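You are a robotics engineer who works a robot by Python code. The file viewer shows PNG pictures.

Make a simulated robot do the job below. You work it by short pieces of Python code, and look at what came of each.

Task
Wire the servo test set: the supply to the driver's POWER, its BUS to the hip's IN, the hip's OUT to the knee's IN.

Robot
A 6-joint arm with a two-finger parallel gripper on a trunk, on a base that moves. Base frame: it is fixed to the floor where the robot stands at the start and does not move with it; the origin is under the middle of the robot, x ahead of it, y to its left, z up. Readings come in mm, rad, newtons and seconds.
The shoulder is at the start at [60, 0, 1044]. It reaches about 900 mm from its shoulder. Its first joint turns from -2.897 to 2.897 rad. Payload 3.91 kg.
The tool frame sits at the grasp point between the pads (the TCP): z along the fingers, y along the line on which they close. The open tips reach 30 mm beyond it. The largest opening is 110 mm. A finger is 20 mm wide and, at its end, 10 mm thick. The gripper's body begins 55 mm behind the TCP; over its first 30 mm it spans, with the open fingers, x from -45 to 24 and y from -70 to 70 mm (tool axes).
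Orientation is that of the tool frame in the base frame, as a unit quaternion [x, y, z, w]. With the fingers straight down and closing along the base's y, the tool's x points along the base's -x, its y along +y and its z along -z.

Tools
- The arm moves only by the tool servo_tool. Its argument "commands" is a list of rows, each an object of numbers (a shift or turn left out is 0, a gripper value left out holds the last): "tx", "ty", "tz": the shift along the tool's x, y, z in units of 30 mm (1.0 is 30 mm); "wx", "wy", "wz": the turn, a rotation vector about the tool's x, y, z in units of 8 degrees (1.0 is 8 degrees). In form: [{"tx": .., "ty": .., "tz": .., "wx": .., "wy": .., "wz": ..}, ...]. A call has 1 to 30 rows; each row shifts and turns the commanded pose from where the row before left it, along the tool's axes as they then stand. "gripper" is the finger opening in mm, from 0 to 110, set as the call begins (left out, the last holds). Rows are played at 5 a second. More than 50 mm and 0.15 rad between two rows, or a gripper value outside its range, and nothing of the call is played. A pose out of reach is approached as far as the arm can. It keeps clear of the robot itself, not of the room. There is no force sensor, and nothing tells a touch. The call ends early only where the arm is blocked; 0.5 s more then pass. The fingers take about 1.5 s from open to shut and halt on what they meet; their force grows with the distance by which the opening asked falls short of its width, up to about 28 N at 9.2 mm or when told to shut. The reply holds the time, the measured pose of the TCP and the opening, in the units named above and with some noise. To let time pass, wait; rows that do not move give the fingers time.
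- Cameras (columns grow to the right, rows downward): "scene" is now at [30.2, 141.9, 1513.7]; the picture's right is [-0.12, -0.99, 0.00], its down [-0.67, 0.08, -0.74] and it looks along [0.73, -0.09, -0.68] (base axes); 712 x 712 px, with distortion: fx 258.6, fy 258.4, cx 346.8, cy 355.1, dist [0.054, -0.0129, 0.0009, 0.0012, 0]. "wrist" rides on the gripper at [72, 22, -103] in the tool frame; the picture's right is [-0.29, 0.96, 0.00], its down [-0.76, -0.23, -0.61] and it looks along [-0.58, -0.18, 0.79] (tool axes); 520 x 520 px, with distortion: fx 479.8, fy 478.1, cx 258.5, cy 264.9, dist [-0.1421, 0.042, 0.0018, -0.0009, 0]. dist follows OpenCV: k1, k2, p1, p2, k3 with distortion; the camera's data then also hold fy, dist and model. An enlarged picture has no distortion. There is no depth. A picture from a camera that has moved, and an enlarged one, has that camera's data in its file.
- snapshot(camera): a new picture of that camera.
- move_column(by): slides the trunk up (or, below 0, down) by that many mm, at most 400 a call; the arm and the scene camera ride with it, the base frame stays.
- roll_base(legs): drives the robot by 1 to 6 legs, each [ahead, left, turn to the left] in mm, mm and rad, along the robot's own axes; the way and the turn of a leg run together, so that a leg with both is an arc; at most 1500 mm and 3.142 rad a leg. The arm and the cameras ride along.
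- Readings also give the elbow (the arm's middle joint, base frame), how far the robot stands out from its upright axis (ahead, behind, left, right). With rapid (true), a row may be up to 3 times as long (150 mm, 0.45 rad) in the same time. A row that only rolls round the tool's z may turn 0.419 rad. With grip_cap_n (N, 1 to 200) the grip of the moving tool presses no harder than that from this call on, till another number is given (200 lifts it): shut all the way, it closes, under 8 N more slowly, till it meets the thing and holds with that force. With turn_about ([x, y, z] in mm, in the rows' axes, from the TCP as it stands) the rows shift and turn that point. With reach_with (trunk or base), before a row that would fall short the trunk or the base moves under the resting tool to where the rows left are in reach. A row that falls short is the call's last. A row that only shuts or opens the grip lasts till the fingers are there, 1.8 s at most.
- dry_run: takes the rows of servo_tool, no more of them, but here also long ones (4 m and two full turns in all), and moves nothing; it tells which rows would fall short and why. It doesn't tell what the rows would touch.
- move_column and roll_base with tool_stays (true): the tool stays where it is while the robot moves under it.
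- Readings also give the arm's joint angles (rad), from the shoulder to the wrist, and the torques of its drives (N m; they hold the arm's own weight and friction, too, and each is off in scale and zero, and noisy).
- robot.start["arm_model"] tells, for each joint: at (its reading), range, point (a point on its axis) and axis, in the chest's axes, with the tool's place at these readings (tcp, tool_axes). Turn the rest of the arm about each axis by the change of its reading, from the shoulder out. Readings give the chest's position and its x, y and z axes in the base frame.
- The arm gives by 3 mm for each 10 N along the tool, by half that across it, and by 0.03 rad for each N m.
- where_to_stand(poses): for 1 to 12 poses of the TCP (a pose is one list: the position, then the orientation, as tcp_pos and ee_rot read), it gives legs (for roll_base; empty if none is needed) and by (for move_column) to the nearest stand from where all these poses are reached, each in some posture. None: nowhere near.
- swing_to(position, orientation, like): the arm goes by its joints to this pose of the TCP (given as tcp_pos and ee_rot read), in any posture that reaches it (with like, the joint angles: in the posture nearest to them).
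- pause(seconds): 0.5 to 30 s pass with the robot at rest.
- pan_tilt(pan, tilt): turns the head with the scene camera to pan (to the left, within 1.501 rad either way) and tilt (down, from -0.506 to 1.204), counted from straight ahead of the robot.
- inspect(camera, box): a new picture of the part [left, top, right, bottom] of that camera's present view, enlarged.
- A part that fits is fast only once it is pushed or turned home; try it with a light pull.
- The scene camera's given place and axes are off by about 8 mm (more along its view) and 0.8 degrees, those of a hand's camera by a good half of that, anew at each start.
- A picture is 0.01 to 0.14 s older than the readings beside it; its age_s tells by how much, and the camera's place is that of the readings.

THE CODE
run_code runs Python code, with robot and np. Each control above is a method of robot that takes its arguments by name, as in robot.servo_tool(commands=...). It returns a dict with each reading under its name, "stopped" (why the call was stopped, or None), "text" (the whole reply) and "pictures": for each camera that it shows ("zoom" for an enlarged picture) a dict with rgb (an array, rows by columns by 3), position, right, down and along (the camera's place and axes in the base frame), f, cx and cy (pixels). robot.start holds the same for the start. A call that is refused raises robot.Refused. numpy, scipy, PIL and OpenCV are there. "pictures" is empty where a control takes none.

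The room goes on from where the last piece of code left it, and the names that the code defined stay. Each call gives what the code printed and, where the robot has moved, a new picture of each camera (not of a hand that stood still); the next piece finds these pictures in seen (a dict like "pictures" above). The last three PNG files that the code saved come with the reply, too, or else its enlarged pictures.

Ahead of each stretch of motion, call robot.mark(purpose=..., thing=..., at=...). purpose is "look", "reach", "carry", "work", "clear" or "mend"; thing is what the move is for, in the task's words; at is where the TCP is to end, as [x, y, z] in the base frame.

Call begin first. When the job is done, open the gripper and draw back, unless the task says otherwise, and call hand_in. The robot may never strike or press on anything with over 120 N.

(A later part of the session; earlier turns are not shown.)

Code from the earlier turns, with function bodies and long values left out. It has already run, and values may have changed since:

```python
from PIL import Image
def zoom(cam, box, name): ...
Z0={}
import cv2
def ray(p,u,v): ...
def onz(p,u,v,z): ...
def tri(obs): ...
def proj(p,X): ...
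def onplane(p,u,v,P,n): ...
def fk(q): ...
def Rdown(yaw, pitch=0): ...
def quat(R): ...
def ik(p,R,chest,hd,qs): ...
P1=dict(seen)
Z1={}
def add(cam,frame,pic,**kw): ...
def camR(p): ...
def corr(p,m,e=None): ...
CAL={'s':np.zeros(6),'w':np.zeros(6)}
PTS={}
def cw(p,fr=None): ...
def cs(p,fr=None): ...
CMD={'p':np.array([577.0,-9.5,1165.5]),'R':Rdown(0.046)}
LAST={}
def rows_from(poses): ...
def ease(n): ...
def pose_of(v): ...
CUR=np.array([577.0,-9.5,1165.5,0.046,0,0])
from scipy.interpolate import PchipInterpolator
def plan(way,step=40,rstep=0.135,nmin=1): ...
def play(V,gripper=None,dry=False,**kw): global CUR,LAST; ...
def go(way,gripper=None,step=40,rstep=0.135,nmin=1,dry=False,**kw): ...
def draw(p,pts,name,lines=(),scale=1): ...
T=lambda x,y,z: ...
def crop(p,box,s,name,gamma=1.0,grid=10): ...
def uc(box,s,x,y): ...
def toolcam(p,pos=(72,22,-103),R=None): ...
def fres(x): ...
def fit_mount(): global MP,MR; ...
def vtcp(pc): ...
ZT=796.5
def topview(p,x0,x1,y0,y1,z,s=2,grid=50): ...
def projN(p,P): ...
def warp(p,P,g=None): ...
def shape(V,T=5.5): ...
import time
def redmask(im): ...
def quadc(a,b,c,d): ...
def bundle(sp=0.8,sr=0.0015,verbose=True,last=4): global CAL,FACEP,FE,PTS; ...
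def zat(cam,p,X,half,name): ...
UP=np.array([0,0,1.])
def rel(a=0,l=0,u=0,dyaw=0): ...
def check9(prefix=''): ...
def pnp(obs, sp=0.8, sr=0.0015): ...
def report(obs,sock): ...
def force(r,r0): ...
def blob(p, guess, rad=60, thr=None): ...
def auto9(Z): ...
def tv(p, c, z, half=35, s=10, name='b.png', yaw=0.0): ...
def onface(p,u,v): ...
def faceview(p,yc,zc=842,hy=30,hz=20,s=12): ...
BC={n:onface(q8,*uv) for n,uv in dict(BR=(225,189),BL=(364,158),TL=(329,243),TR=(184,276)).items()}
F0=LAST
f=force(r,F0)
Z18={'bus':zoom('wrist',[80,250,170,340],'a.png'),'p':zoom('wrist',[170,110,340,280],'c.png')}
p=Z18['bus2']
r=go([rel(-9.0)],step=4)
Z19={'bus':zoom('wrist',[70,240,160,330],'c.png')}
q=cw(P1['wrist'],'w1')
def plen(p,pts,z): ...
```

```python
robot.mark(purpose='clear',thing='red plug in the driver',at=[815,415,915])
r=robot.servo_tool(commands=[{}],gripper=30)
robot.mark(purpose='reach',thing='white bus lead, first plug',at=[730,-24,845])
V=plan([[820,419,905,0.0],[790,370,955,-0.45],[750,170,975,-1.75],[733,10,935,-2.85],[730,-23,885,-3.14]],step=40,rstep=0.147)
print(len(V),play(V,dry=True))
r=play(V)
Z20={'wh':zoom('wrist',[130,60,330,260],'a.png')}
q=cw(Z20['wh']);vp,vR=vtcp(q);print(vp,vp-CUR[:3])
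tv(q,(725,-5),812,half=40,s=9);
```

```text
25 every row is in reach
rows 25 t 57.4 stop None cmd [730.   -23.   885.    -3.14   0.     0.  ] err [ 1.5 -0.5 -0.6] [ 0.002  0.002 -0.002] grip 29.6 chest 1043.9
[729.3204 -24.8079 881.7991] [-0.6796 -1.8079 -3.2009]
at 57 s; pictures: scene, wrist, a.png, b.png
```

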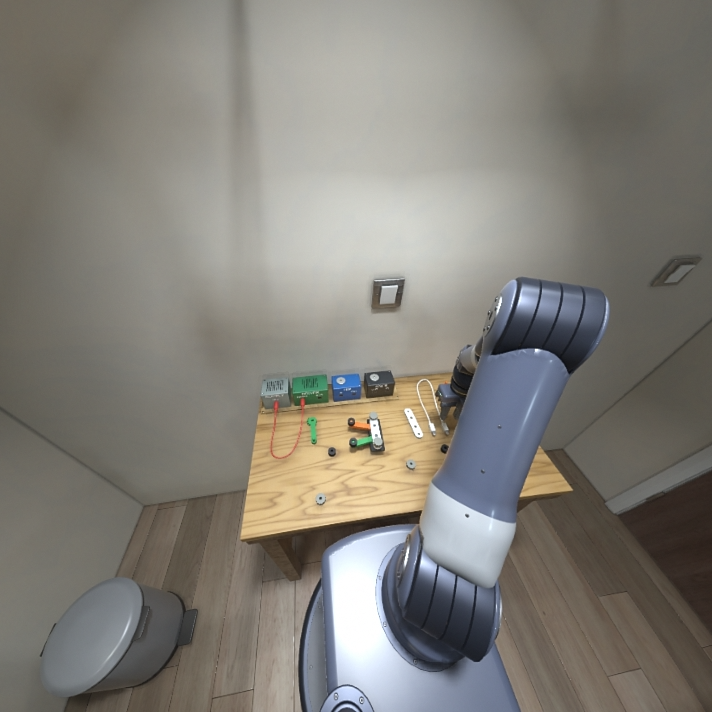

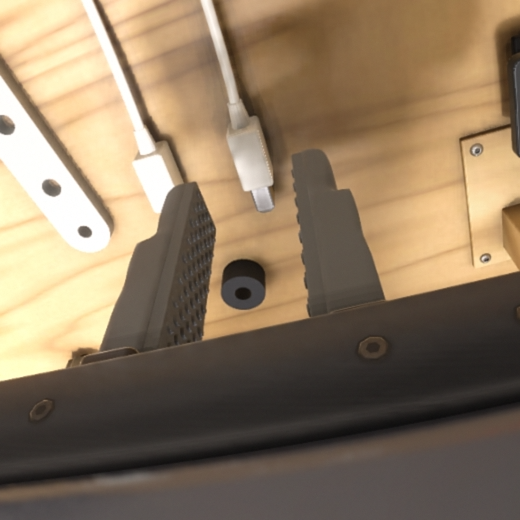

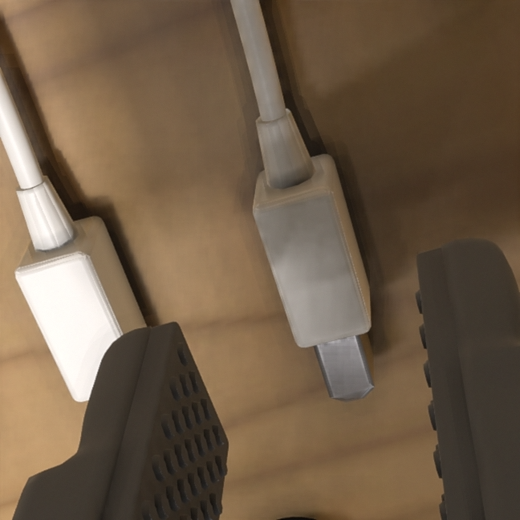

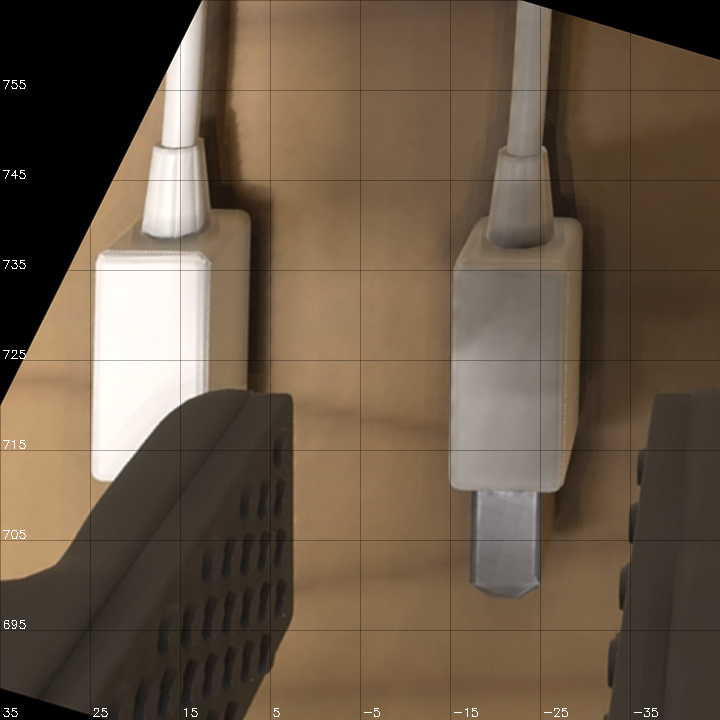

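```python
def sideview(p,y,xc,zc=804,hx=30,hz=15,s=12):
    xs=xc+hx-np.arange(int(2*hx*s))/s;zs=zc+hz-np.arange(int(2*hz*s))/s
    Z_,X=np.meshgrid(zs,xs,indexing='ij');im=warp(p,np.stack([X,np.full_like(X,y),Z_],-1))
    for i,z in enumerate(zs):
        if abs(z/5-round(z/5))<1e-6: im[i]=im[i]*0.7;cv2.putText(im,'%d'%z,(2,i-2),0,0.4,(255,255,255))
    return im
Z20['s']=zoom('scene',[420,412,456,448],'c.png')
qs=cs(Z1['swh'],'s1')
Image.fromarray(np.vstack([sideview(qs,24.3,722),sideview(qs,21.9,722)])).save('a.png')
im=faceview(corr(Z18['bus2'],CAL['w'],np.array([0.6998,-0.2377,0.192,0.0002,-0.0001,0.0001])),363.3,835.2,12,9,30)
Image.fromarray(im).save('b.png')
Z20['scr']=zoom('wrist',[390,130,520,280],None or 'd.png')
```

```text
at 57 s; pictures: a.png, b.png, d.png
```

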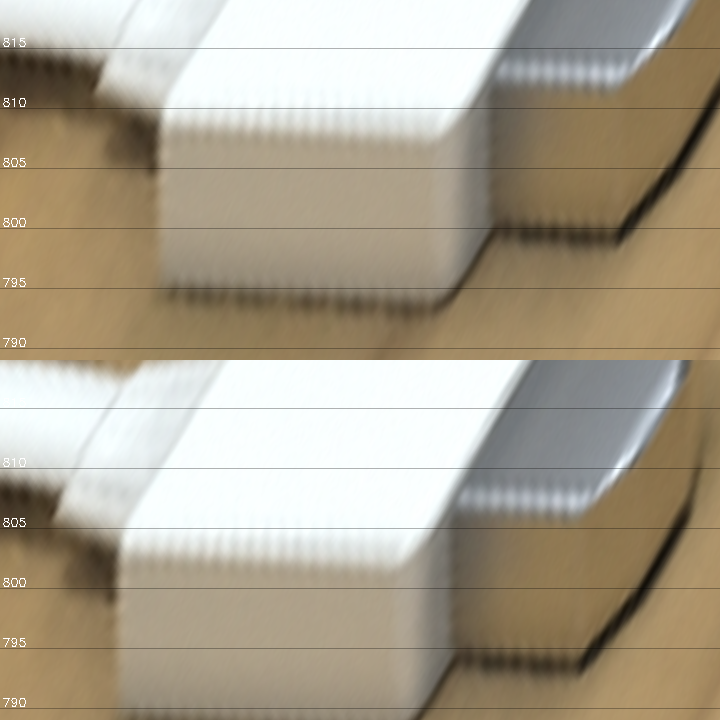

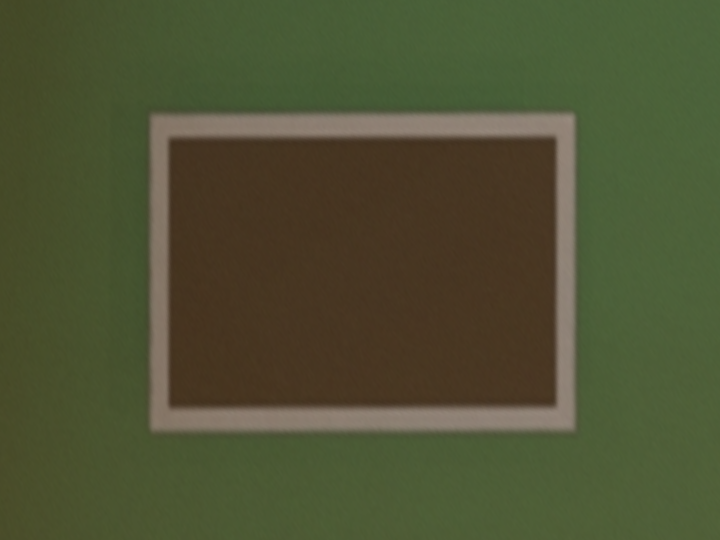

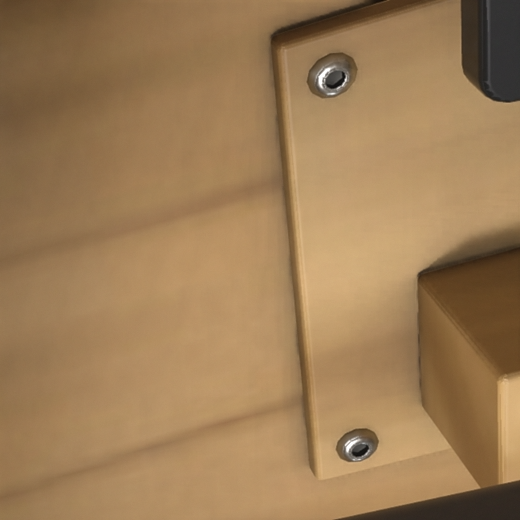

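```python
add('w','w20',Z20['scr'],pBL=(335,79),pFL=(359,449))
(vp,vR),e20,rs=pnp([(Z20['scr'],'pBL',335,79),(Z20['scr'],'pFL',359,449)]);print(e20,rs,vp-CUR[:3])
robot.mark(purpose='work',thing='white plug: tip it onto its flat side',at=[727,-52,845])
r=go([[727.2,-24.2,842,-3.158]],step=16)
w=robot.snapshot(camera='wrist')['pictures']['wrist']
Z21={'wh':zoom('wrist',[150,90,340,280],'a.png')}
Z21['scr']=zat('wrist',cw(w),PTS['pBL'],55,'c.png')
q=cw(Z21['wh']);vp,vR=vtcp(q);print(vp,vp-CUR[:3],proj(cw(Z21['scr']),PTS['pBL']))
tv(q,(725,-20),811,half=30,s=12);
```

```text
[ 1.7567  0.4984 -1.2553  0.0006 -0.0019 -0.0005] [ 0.4631 -0.353  -0.7726 -0.044 ] [ 1.292  -1.2057 -4.5787]
rows 4 t 58.6 stop None cmd [727.2   -24.2   842.     -3.158   0.      0.   ] err [ 0.3  0.5 -2.1] [ 0.002  0.004 -0.002] grip 29.6 chest 1043.9
[725.6147 -25.2509 838.2516] [-1.5853 -1.0509 -3.7484] [504.0756 260.8667]
at 59 s; pictures: scene, wrist, a.png, c.png, b.png
```

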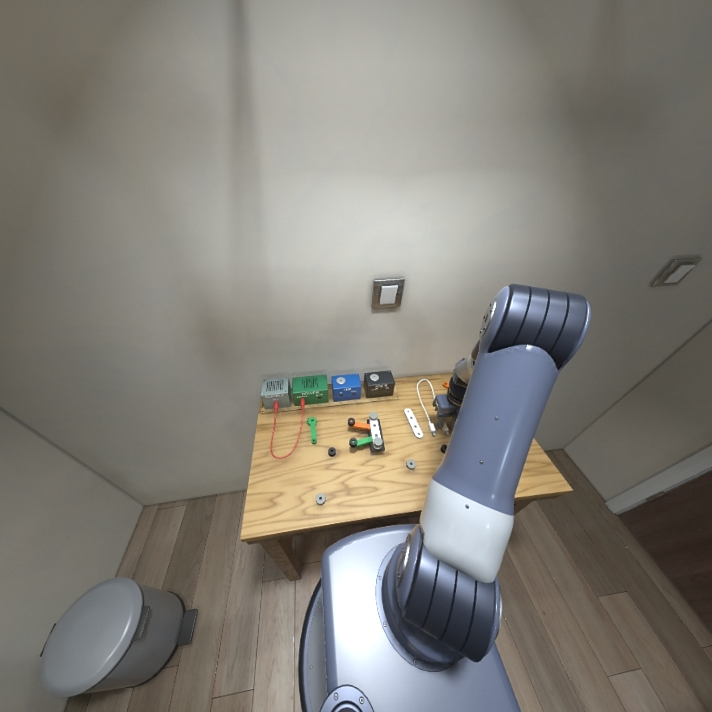

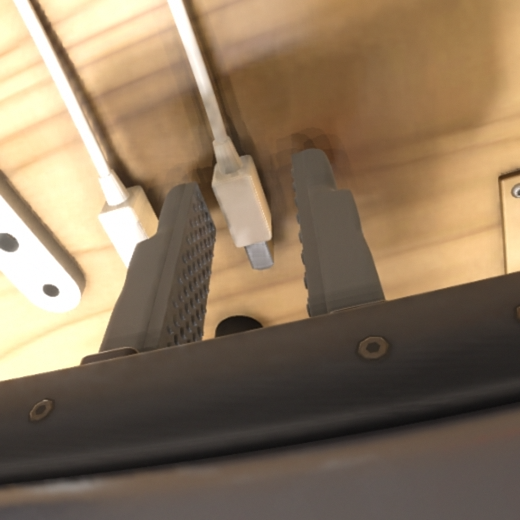

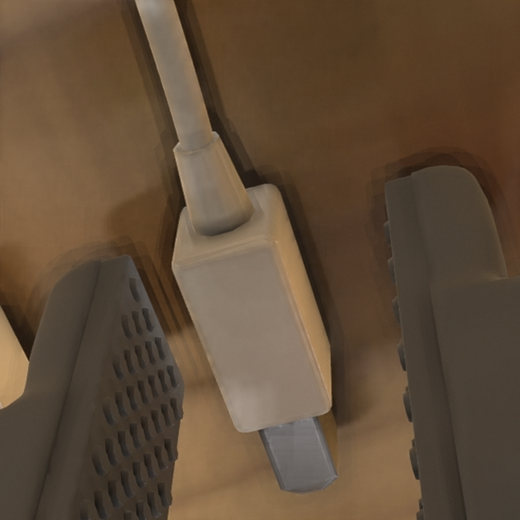

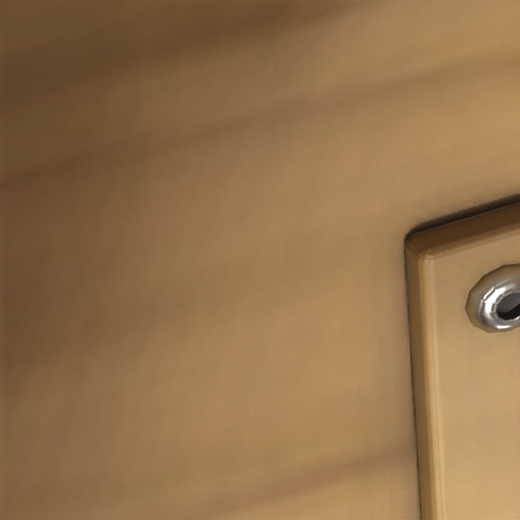

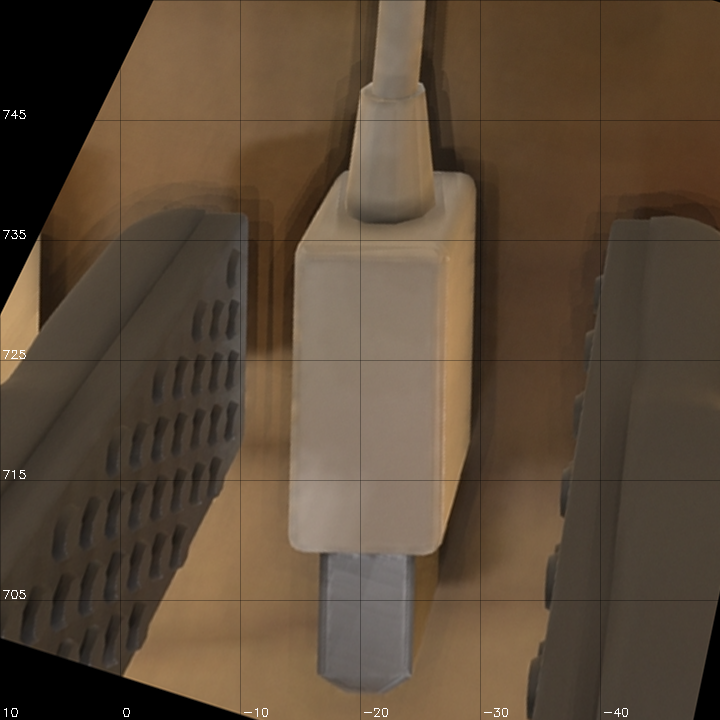

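```python
def tip_path(gap,side=1,h=11.7,w=12.7,phis=(0,10,22,35,48,61,73,84),lag=0.7):
    # side=+1: push toward the tool's +y
    R0=np.hypot(w,h);a0=-np.arctan2(w,h);ty=CMD['R'][:,1]*side;out=[]
    for ph in phis:
        a=a0+np.radians(ph);v=CUR.copy()
        v[:3]+=ty*(gap+0.4+R0*np.sin(a)+w)+UP*(R0*np.cos(a)-h+(lag if 0<ph<55 else 0.3))
        out.append(v)
    return np.array(out)
V=tip_path(4.0);print((V[:,:3]-CUR[:3]).round(1))
START=CUR.copy()
r=play(V)
Z22={'wh':zoom('wrist',[130,90,340,300],'a.png')}
Z22['s']=zoom('scene',[420,405,464,449],'b.png')
```

```text
[[ -0.1  -4.4   0.3]
 [ -0.1  -6.6   2.7]
 [ -0.2  -9.7   4.6]
 [ -0.2 -13.4   5.9]
 [ -0.3 -17.3   6.3]
 [ -0.3 -21.2   5.4]
 [ -0.4 -24.6   4.2]
 [ -0.4 -27.4   2.5]]
rows 8 t 60.7 stop None cmd [726.75  -51.605 844.453  -3.158   0.      0.   ] err [ 1.7 -0.7  0.1] [ 0.002  0.004 -0.002] grip 29.6 chest 1043.9
at 61 s; pictures: scene, wrist, a.png, b.png
```

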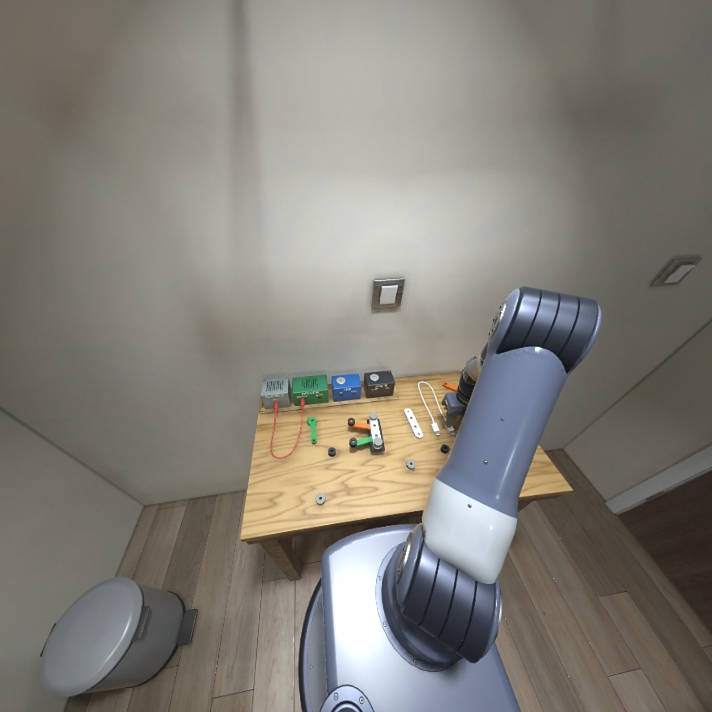

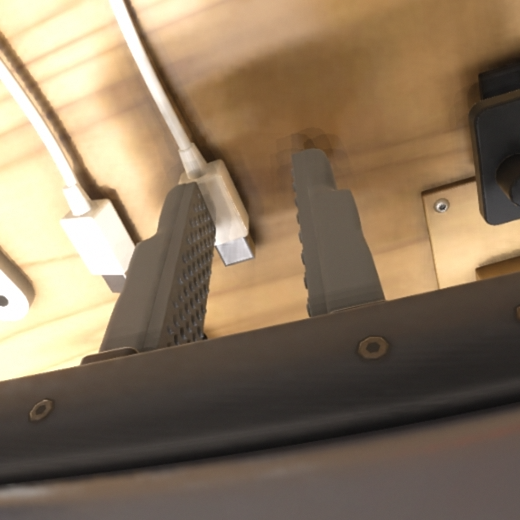

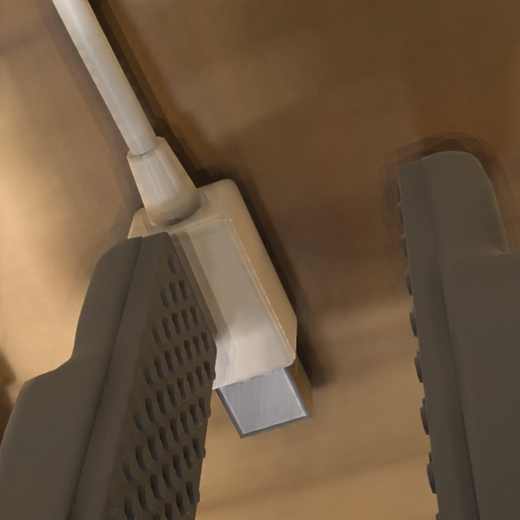

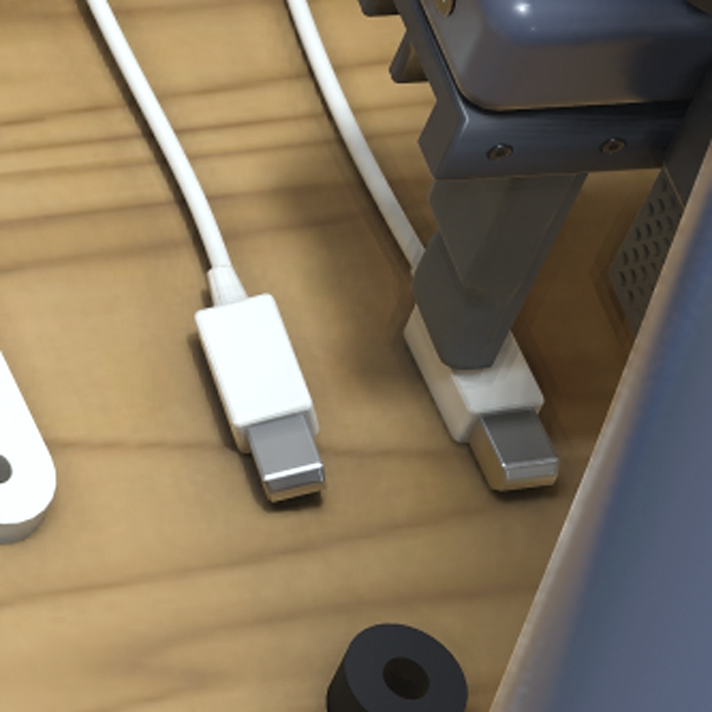

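```python
time.sleep(1.0)
Z22['wh']=zoom('wrist',[40,100,280,340],'a.png')
Z22['s']=zoom('scene',[420,405,464,449],'b.png')
Z22['s2']=zoom('scene',[400,365,480,445],'c.png')
```

```text
at 61 s; pictures: a.png, b.png, c.png
```

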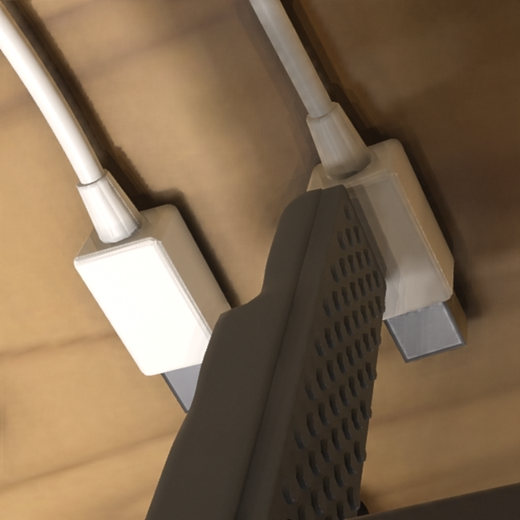

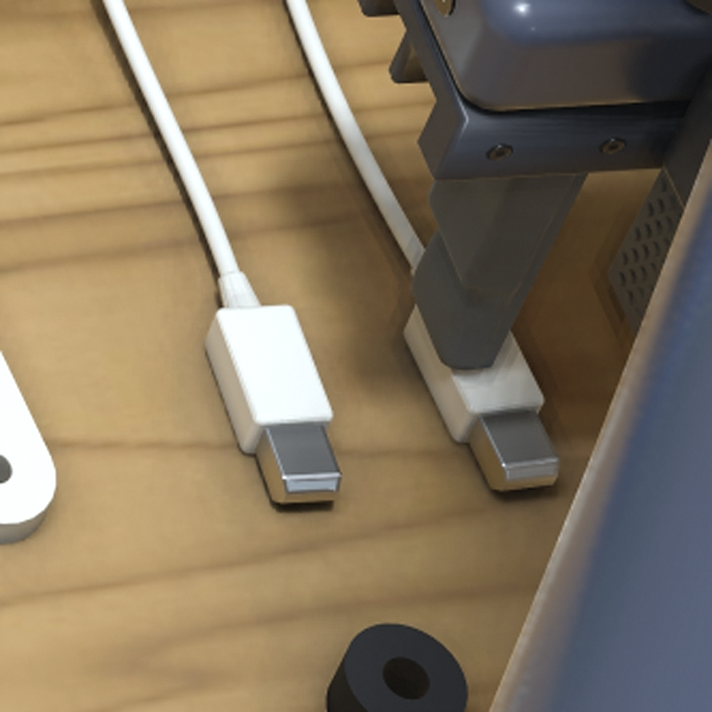

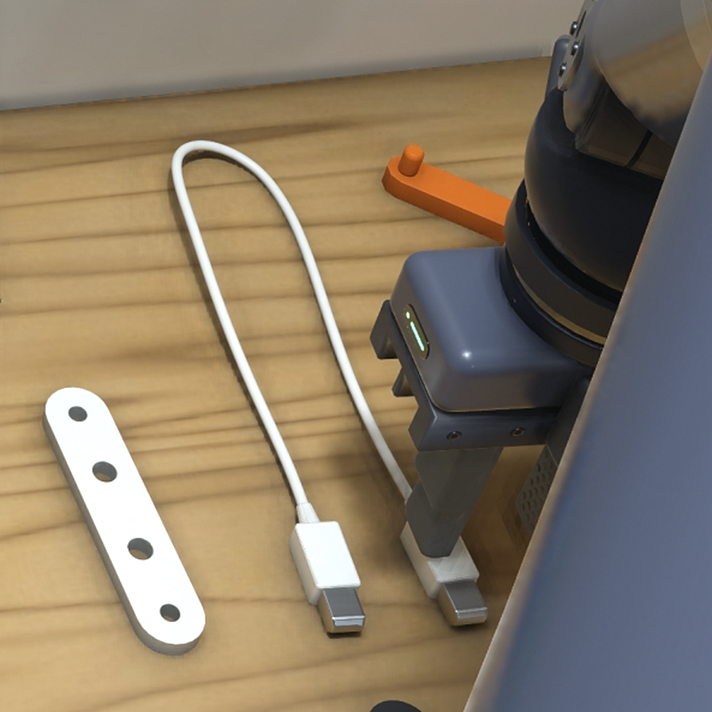

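```python
q=cw(Z22['wh']);vp,vR=vtcp(q);print(vp,vp-CUR[:3])
tv(q,(725,-20),809,half=35,s=10);
```

```text
[726.424  -51.7511 840.2608] [-0.3264 -0.1464 -4.1926]
at 61 s; pictures: b.png
```

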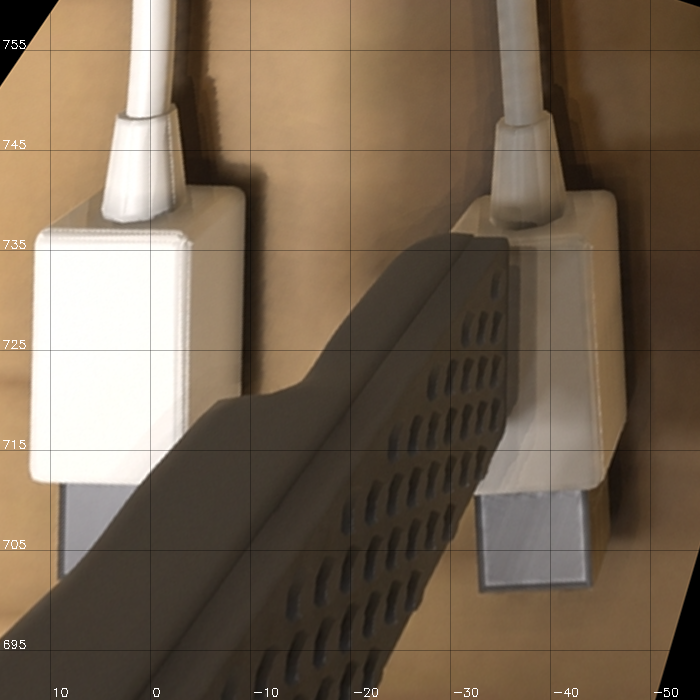

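```python
robot.mark(purpose='reach',thing='white bus lead, first plug',at=[727,-37,833])
r=go([[727,-47,847,-3.14],[727.3,-38,846,-3.10],[727.4,-36.6,840,-3.09],[727.4,-36.6,833.2,-3.09]],step=8)
Z23={'pre':zoom('wrist',[160,110,350,300],'a.png')}
q=cw(Z23['pre']);vp,vR=vtcp(q);print(vp,vp-CUR[:3])
tv(q,(725,-35),809,half=30,s=12);
```

```text
rows 5 t 62.6 stop None cmd [727.4  -36.6  833.2   -3.09   0.     0.  ] err [0.3 0.6 0.9] [0.002 0.    0.002] grip 29.6 chest 1043.9
[727.1168 -37.812  828.9979] [-0.2832 -1.212  -4.2021]
at 63 s; pictures: scene, wrist, a.png, b.png
```

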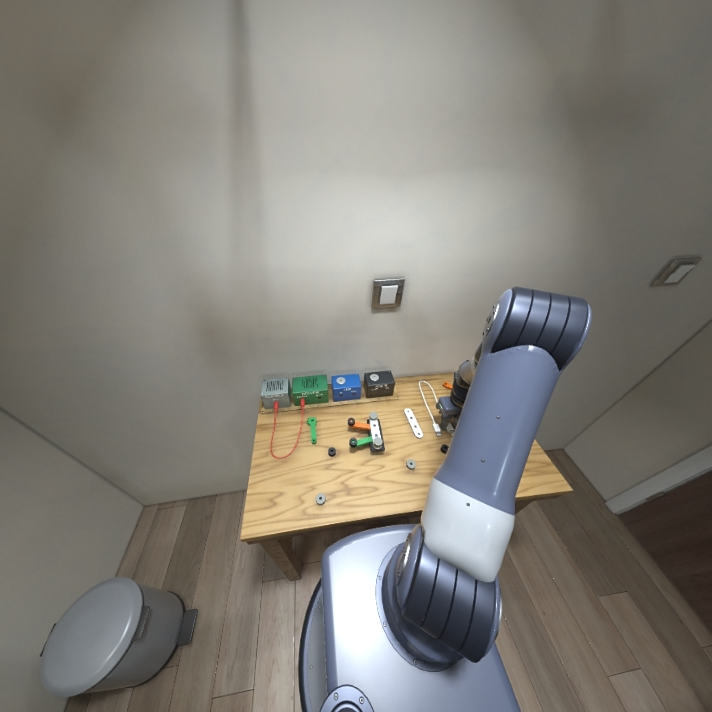

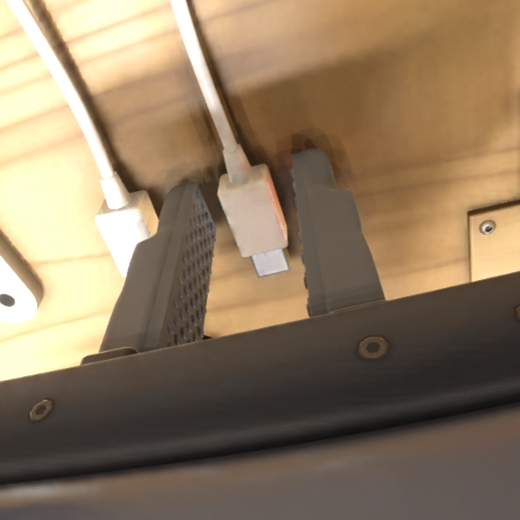

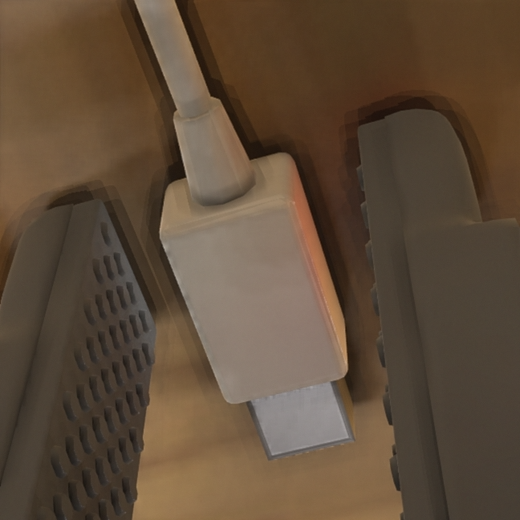

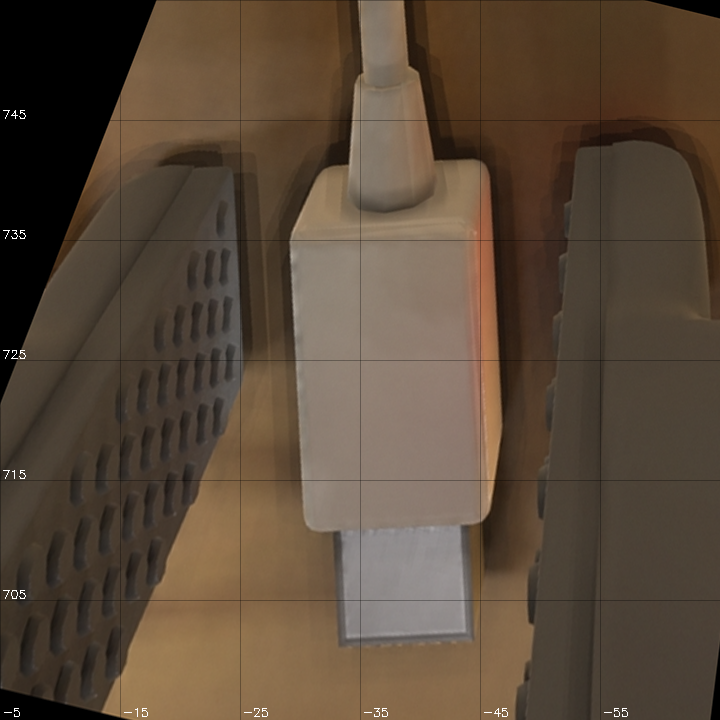

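```python
r=robot.servo_tool(commands=[{}],gripper=0);print(r['gripper_width'],r['tcp_pos'])
Z23['p']=zoom('wrist',[160,110,350,300],'a.png')
print('knob',tri([(cs(Z0['b'],'s0'),394,534),(cs(Z1['sbx'],'s1'),438,628)]))
print('roller',tri([(cs(Z0['b'],'s0'),195,584),(cs(Z1['sbx'],'s1'),224,679)]))
Z23['L']=zoom('scene',[250,365,420,535],'b.png')
q=cs(Z23['L'])
Image.fromarray(topview(q,540,880,80,520,835,2)).save('c.png')
```

```text
15.2 [727.3, -36.0, 833.6]
knob (array([751.2297, 200.9675, 856.708 ]), [0.1, 0.1])
roller (array([744.2391, 269.1687, 848.1975]), [0.11, 0.11])
at 63 s; pictures: scene, wrist, a.png, b.png, c.png
```

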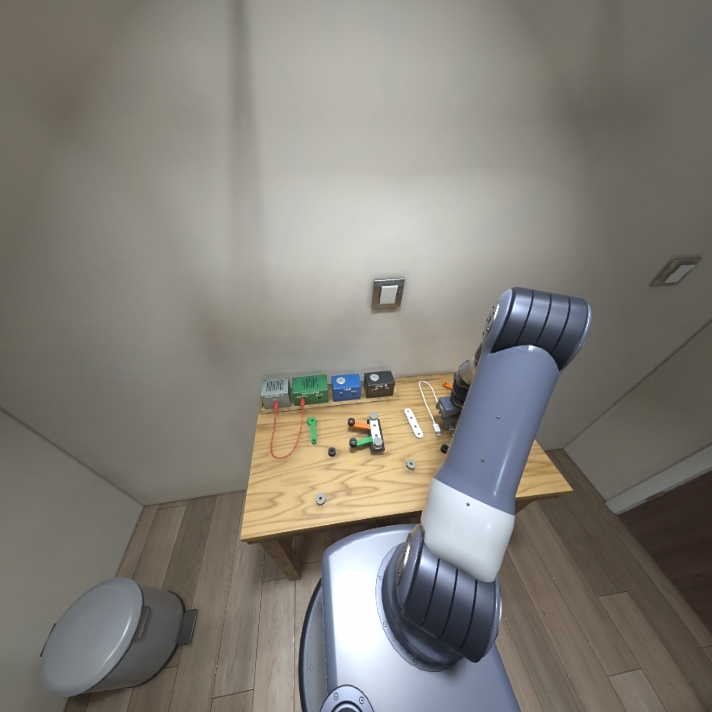

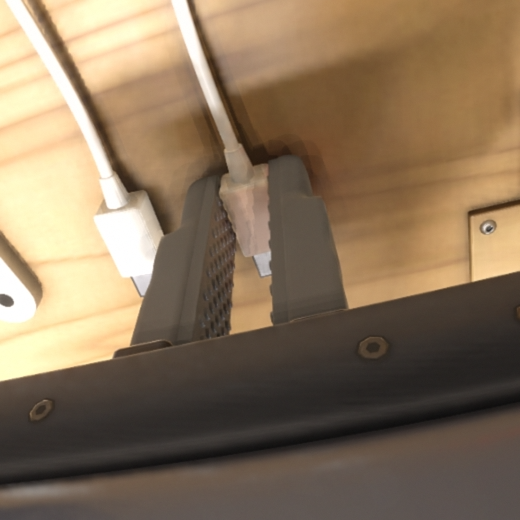

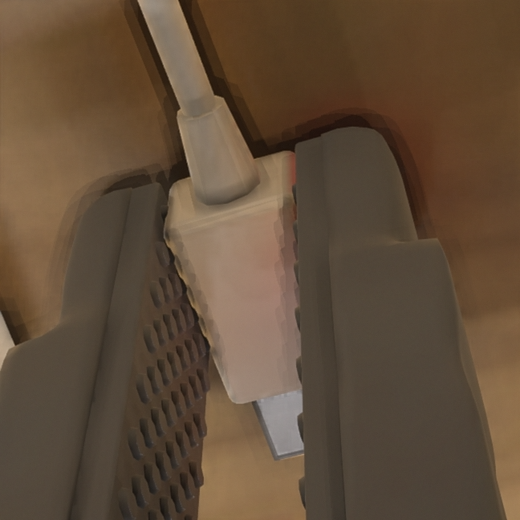

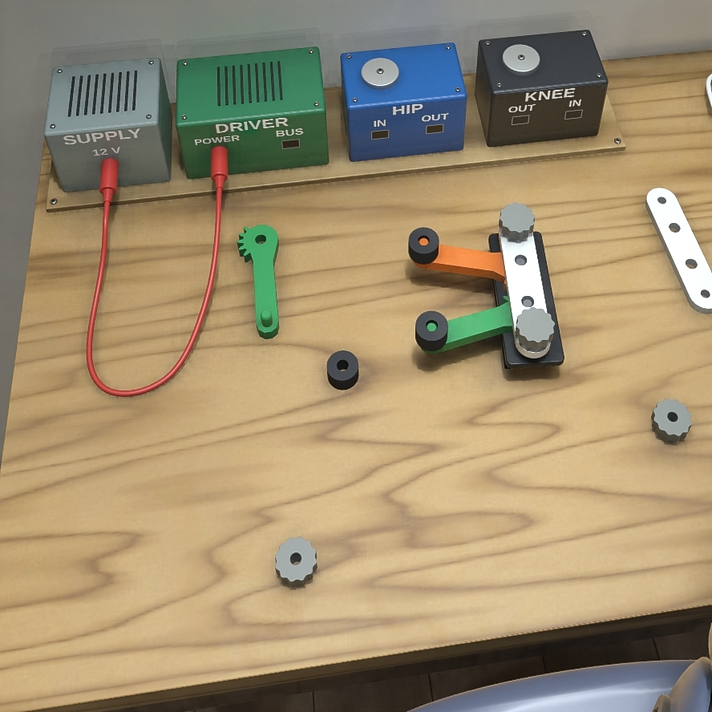

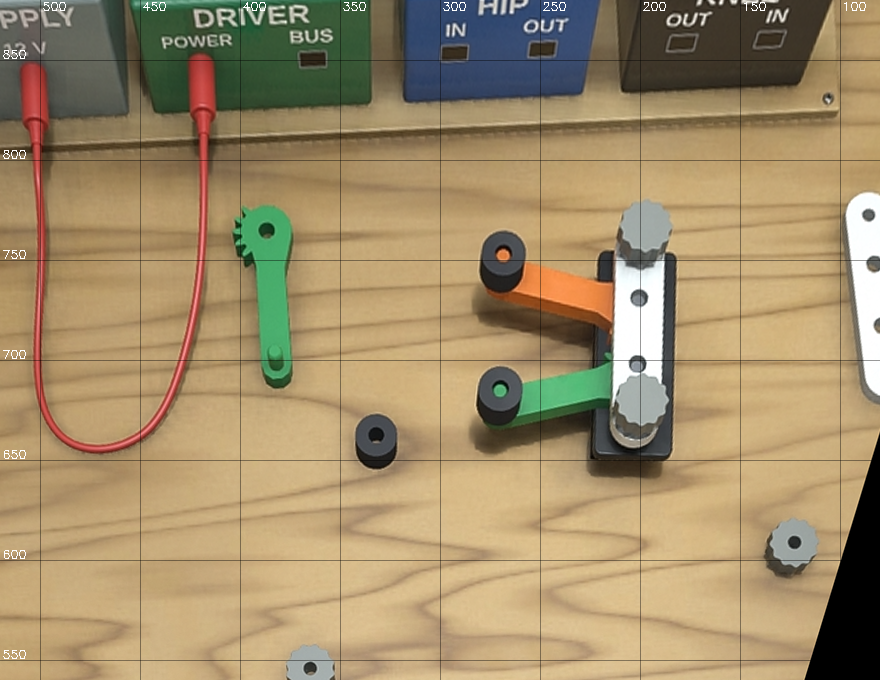

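```python
robot.mark(purpose='carry',thing='white bus lead to the driver BUS socket',at=[818,364,866])
def chain(*segs):
    # segs: (waypoints, step, rstep); joined without a stop
    global CUR
    keep=CUR.copy();out=[]
    for V in segs: out.append(V)
    return np.vstack(out)
def timed(keys,n=None):
    # keys: list of (row index, pose); smooth monotone interpolation from CUR at row 0
    t=[0]+[k[0] for k in keys];W=np.array([CUR]+[np.r_[k[1],np.zeros(6-len(k[1]))] for k in keys],float)
    t=np.r_[-1,t,t[-1]+1];W=np.vstack([W[0],W,W[-1]])
    V=PchipInterpolator(t,W,axis=0)(np.arange(1,t[-2]+1))
    d=np.diff(np.vstack([CUR,V]),axis=0);print('max step',np.linalg.norm(d[:,:3],axis=1).max().round(1),np.linalg.norm(d[:,3:],axis=1).max().round(3))
    return V
V=timed([(3,[725,-34,890,-3.09]),(9,[690,-8,1130,-3.09]),(12,[674,0,1205,-3.09]),(16,[672,2,1245,-3.09]),(19,[670,3,1290,-3.07])])
print(play(V,dry=True))
r=play(V)
Z24={'s':zoom('scene',[390,300,550,460],'a.png')}
```

```text
max step 46.9 0.01
every row is in reach
rows 19 t 67.9 stop None cmd [ 670.      3.   1290.     -3.07    0.      0.  ] err [ 1.2  1.3 -0.4] [ 0.002  0.    -0.006] grip 15.2 chest 1043.9
at 68 s; pictures: scene, wrist, a.png
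```

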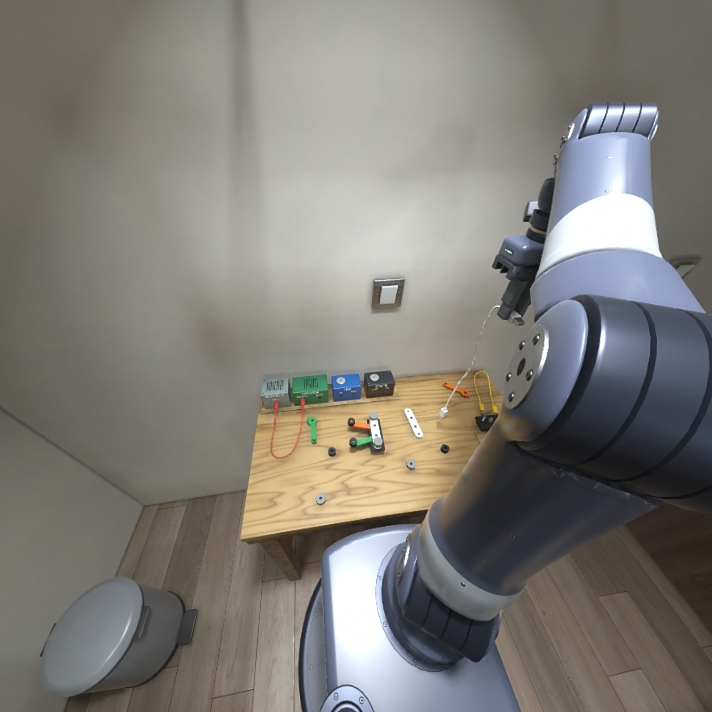

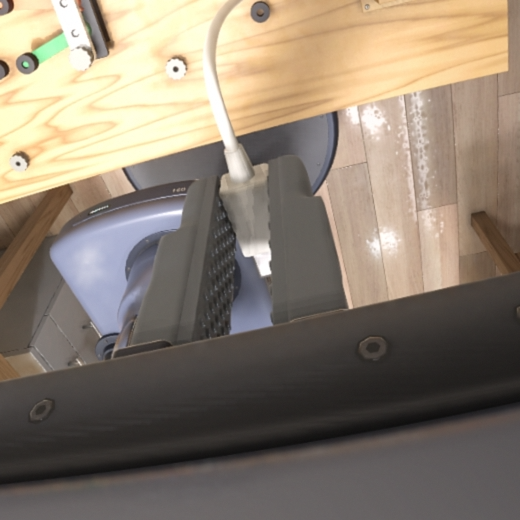

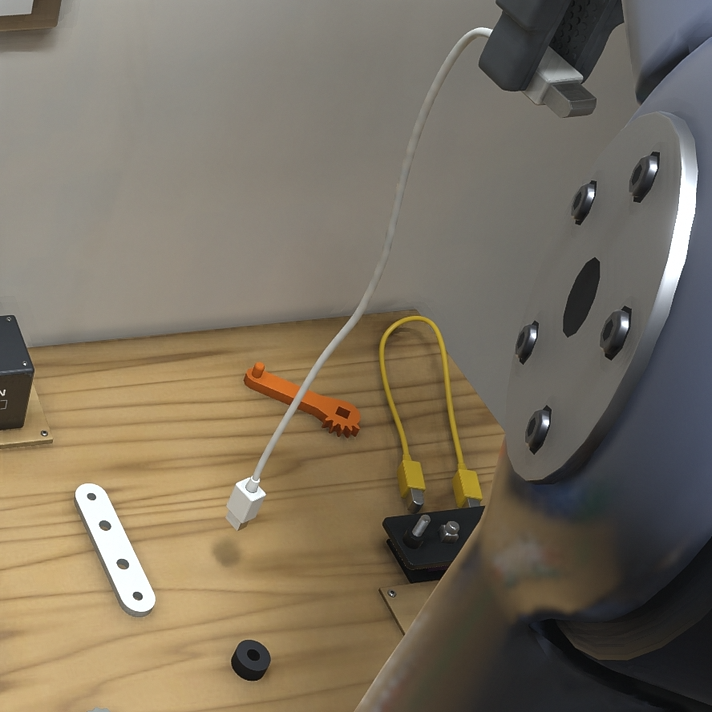

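```python
ims=[]
for i in range(6):
    z=robot.inspect(camera='scene',box=[422,392,466,436])['pictures']['zoom'];ims.append(z);time.sleep(0.15)
Image.fromarray(np.vstack([np.hstack([cv2.resize(z['rgb'],(356,356)) for z in ims[k:k+3]]) for k in (0,3)])).save('a.png')
Z24['h']=zoom('scene',[490,290,534,334],'b.png')
Z24['p']=zoom('wrist',[160,110,350,300],'c.png')
q=cs(Z24['s'])
for z in (830,850,870,890): print(z,onz(q,238,526,z).round())
print(onz(q,226,552,ZT))
```

```text
830 [743. -12. 830.]
850 [730.  -2. 850.]
870 [717.   8. 870.]
890 [705.  18. 890.]
[743.2054 -11.5432 796.5   ]
at 68 s; pictures: a.png, b.png, c.png
```

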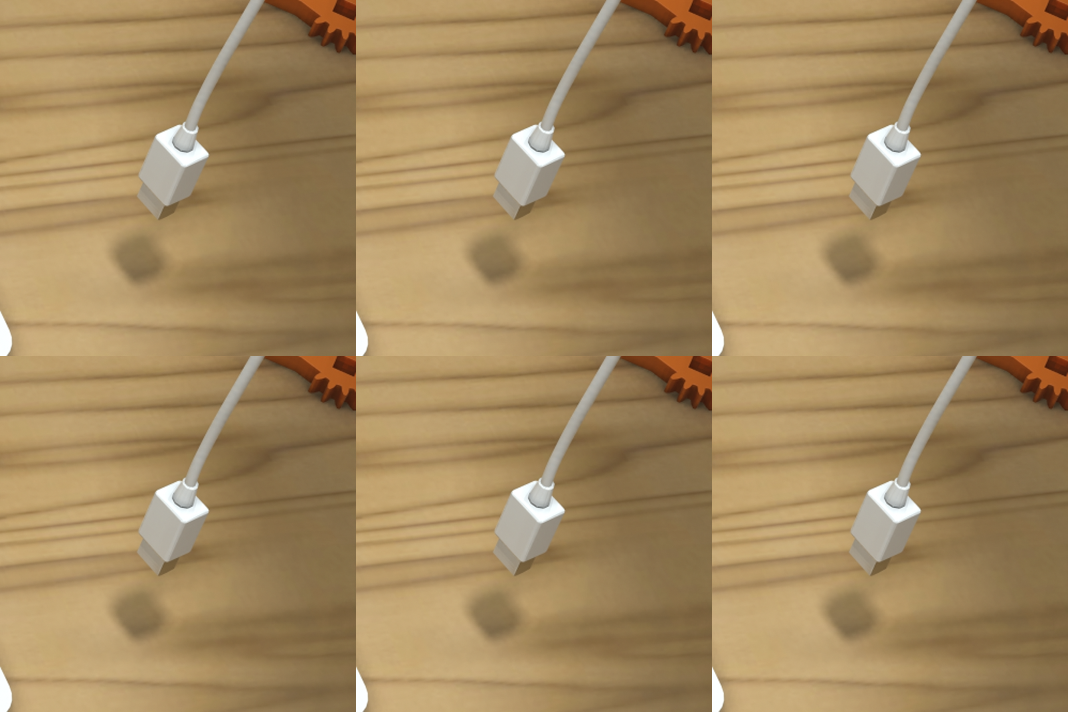

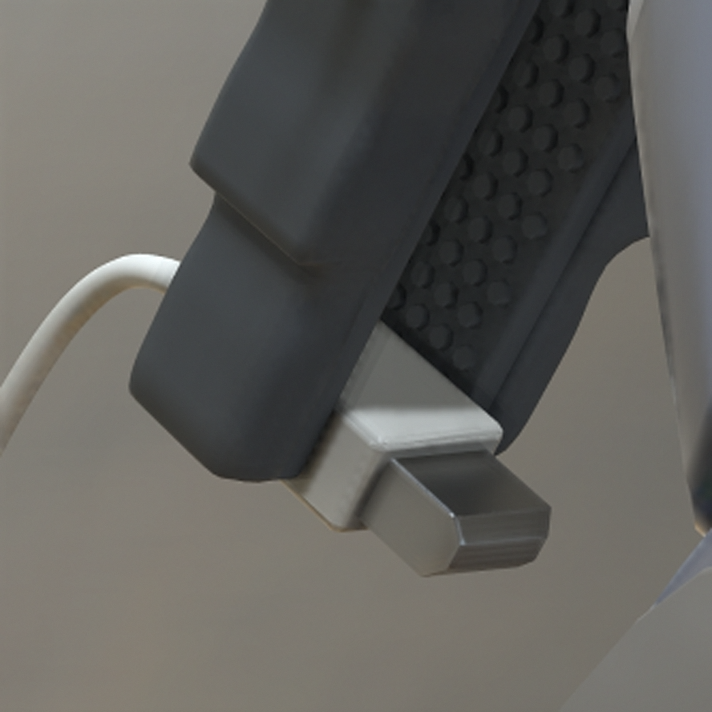

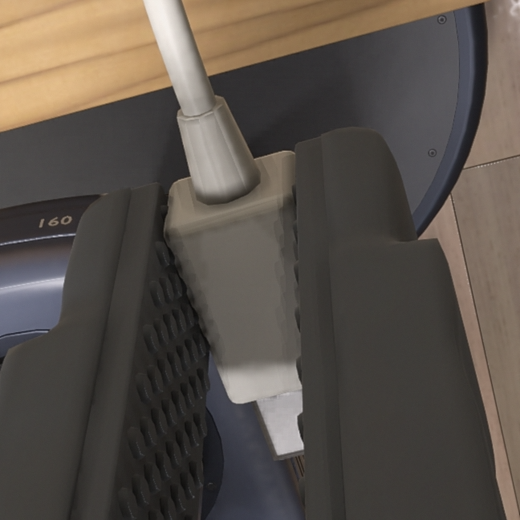

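```python
z=ims[-1];q=cs(z)
im=topview(q,700,760,-30,30,884,12,10);Image.fromarray(im).save('a.png')
Image.fromarray(z['rgb']).save('b.png')
```

```text
at 68 s; pictures: a.png, b.png
```

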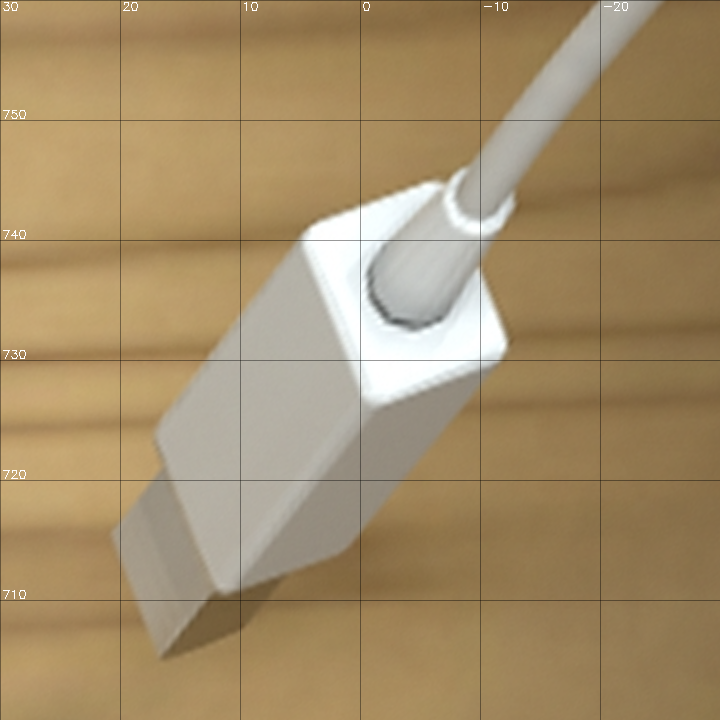

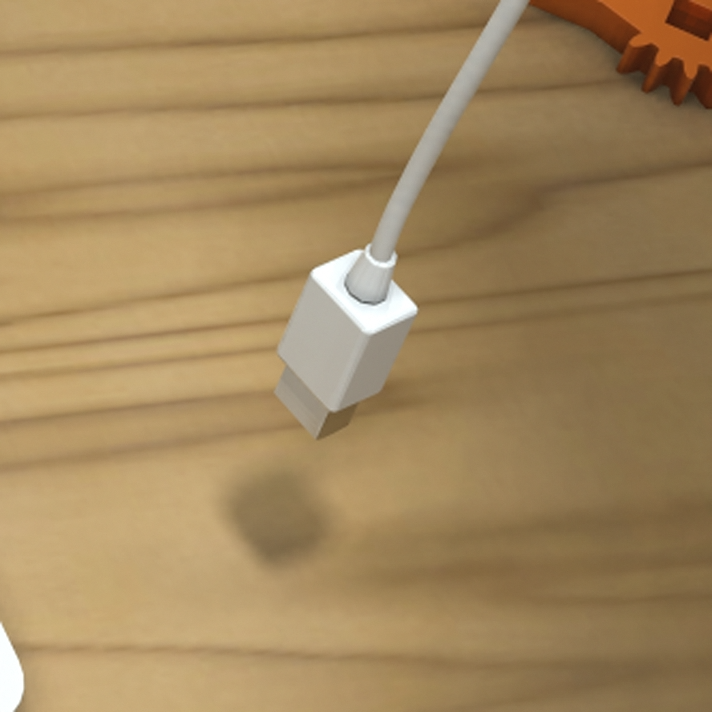

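```python
def H2T(hx,hy,z,yaw,off=62): return [hx+off*np.cos(yaw),hy+off*np.sin(yaw),z,yaw]
V=timed([(4,H2T(735,70,1330,-2.75)),(8,H2T(742,190,1342,-2.25)),(12,H2T(750,305,1335,-1.82)),(14,H2T(752,322,1310,-1.75)),(17,H2T(752,322,1268,-1.75))])
V=shape(V,6.2);print(len(V),play(V,dry=True))
for v in V[::3]:
    q,e=ik(*pose_of(v),np.array([293,182.5,1044]),0.046,[0,0.3,0,1.3,0,1.4,0.5]);print(v[:4].round(2),q.round(2),round(e,1))
```

```text
max step 31.7 0.134
23 would fall short: row 7, 8, 10 (row 7: joint 5 at its end (1 is at the shoulder); short by 9.0 mm and 0.052 rad; another posture of the arm reaches the last pose; with reach_with the robot looks for a place from which the rows are in reach)
[ 670.06    3.38 1290.52   -3.07] [ 0.57  0.19  0.    1.03 -0.    1.92  2.55] 0.0
[ 672.01   14.67 1302.62   -2.98] [ 0.54  0.19  0.    0.99 -0.    1.96  2.49] 0.0
[ 679.84   52.01 1324.75   -2.74] [ 0.43  0.18  0.    0.94 -0.    2.01  2.35] 3.8
[ 696.61  117.57 1338.61   -2.38] [ 0.24  0.16  0.    0.93 -0.    2.01  2.19] 10.9
[ 719.13  194.54 1338.11   -2.03] [ 0.02  0.2   0.    0.88 -0.    2.01  2.06] 11.5
[ 735.63  246.17 1317.88   -1.81] [-0.11  0.27  0.    0.85 -0.    2.01  1.97] 2.8
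[ 740.75  260.5  1285.65   -1.75] [-0.15  0.27  0.    0.94 -0.    1.92  1.94] 0.0
[ 740.95  260.99 1268.77   -1.75] [-0.15  0.26  0.    1.01 -0.    1.87  1.94] 0.0
at 68 s; pictures: scene, wrist
```

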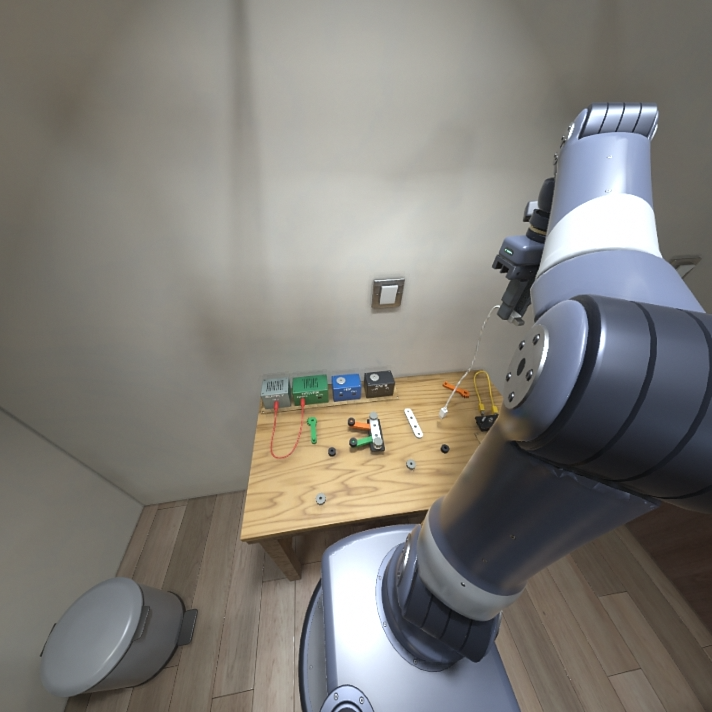

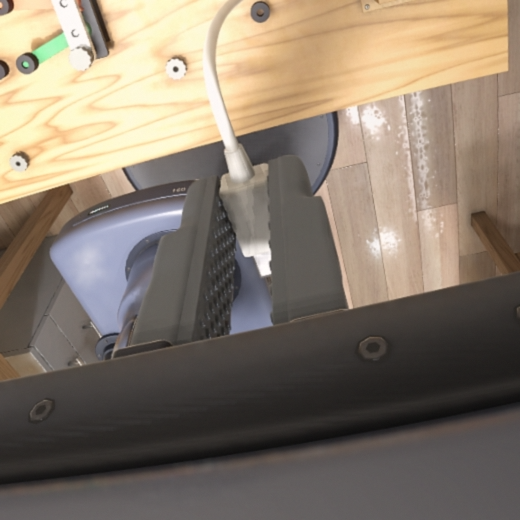

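```python
def H2T(hx,hy,z,yaw,al=0,off=62): return [hx+off*np.cos(yaw),hy+off*np.sin(yaw),z,yaw,al*np.cos(yaw),al*np.sin(yaw)]
V=timed([(4,H2T(735,70,1332,-2.75,0.16)),(8,H2T(742,190,1342,-2.25,0.18)),(12,H2T(750,305,1335,-1.82,0.15)),(14,H2T(752,322,1310,-1.75,0.08)),(17,H2T(752,322,1268,-1.75))])
V=shape(V,6.2);t=play(V,dry=True);print(len(V),t)
if t.startswith('every'):
    r=play(V)
    Z25={'s':zoom('scene',[290,385,380,475],'a.png')}
```

```text
max step 31.7 0.136
23 every row is in reach
rows 23 t 73.1 stop None cmd [ 740.949  260.993 1268.      -1.75     0.       0.   ] err [ 2.9  1.  -1.8] [-0.005  0.006 -0.002] grip 15.2 chest 1043.4
at 73 s; pictures: scene, wrist, a.png
```

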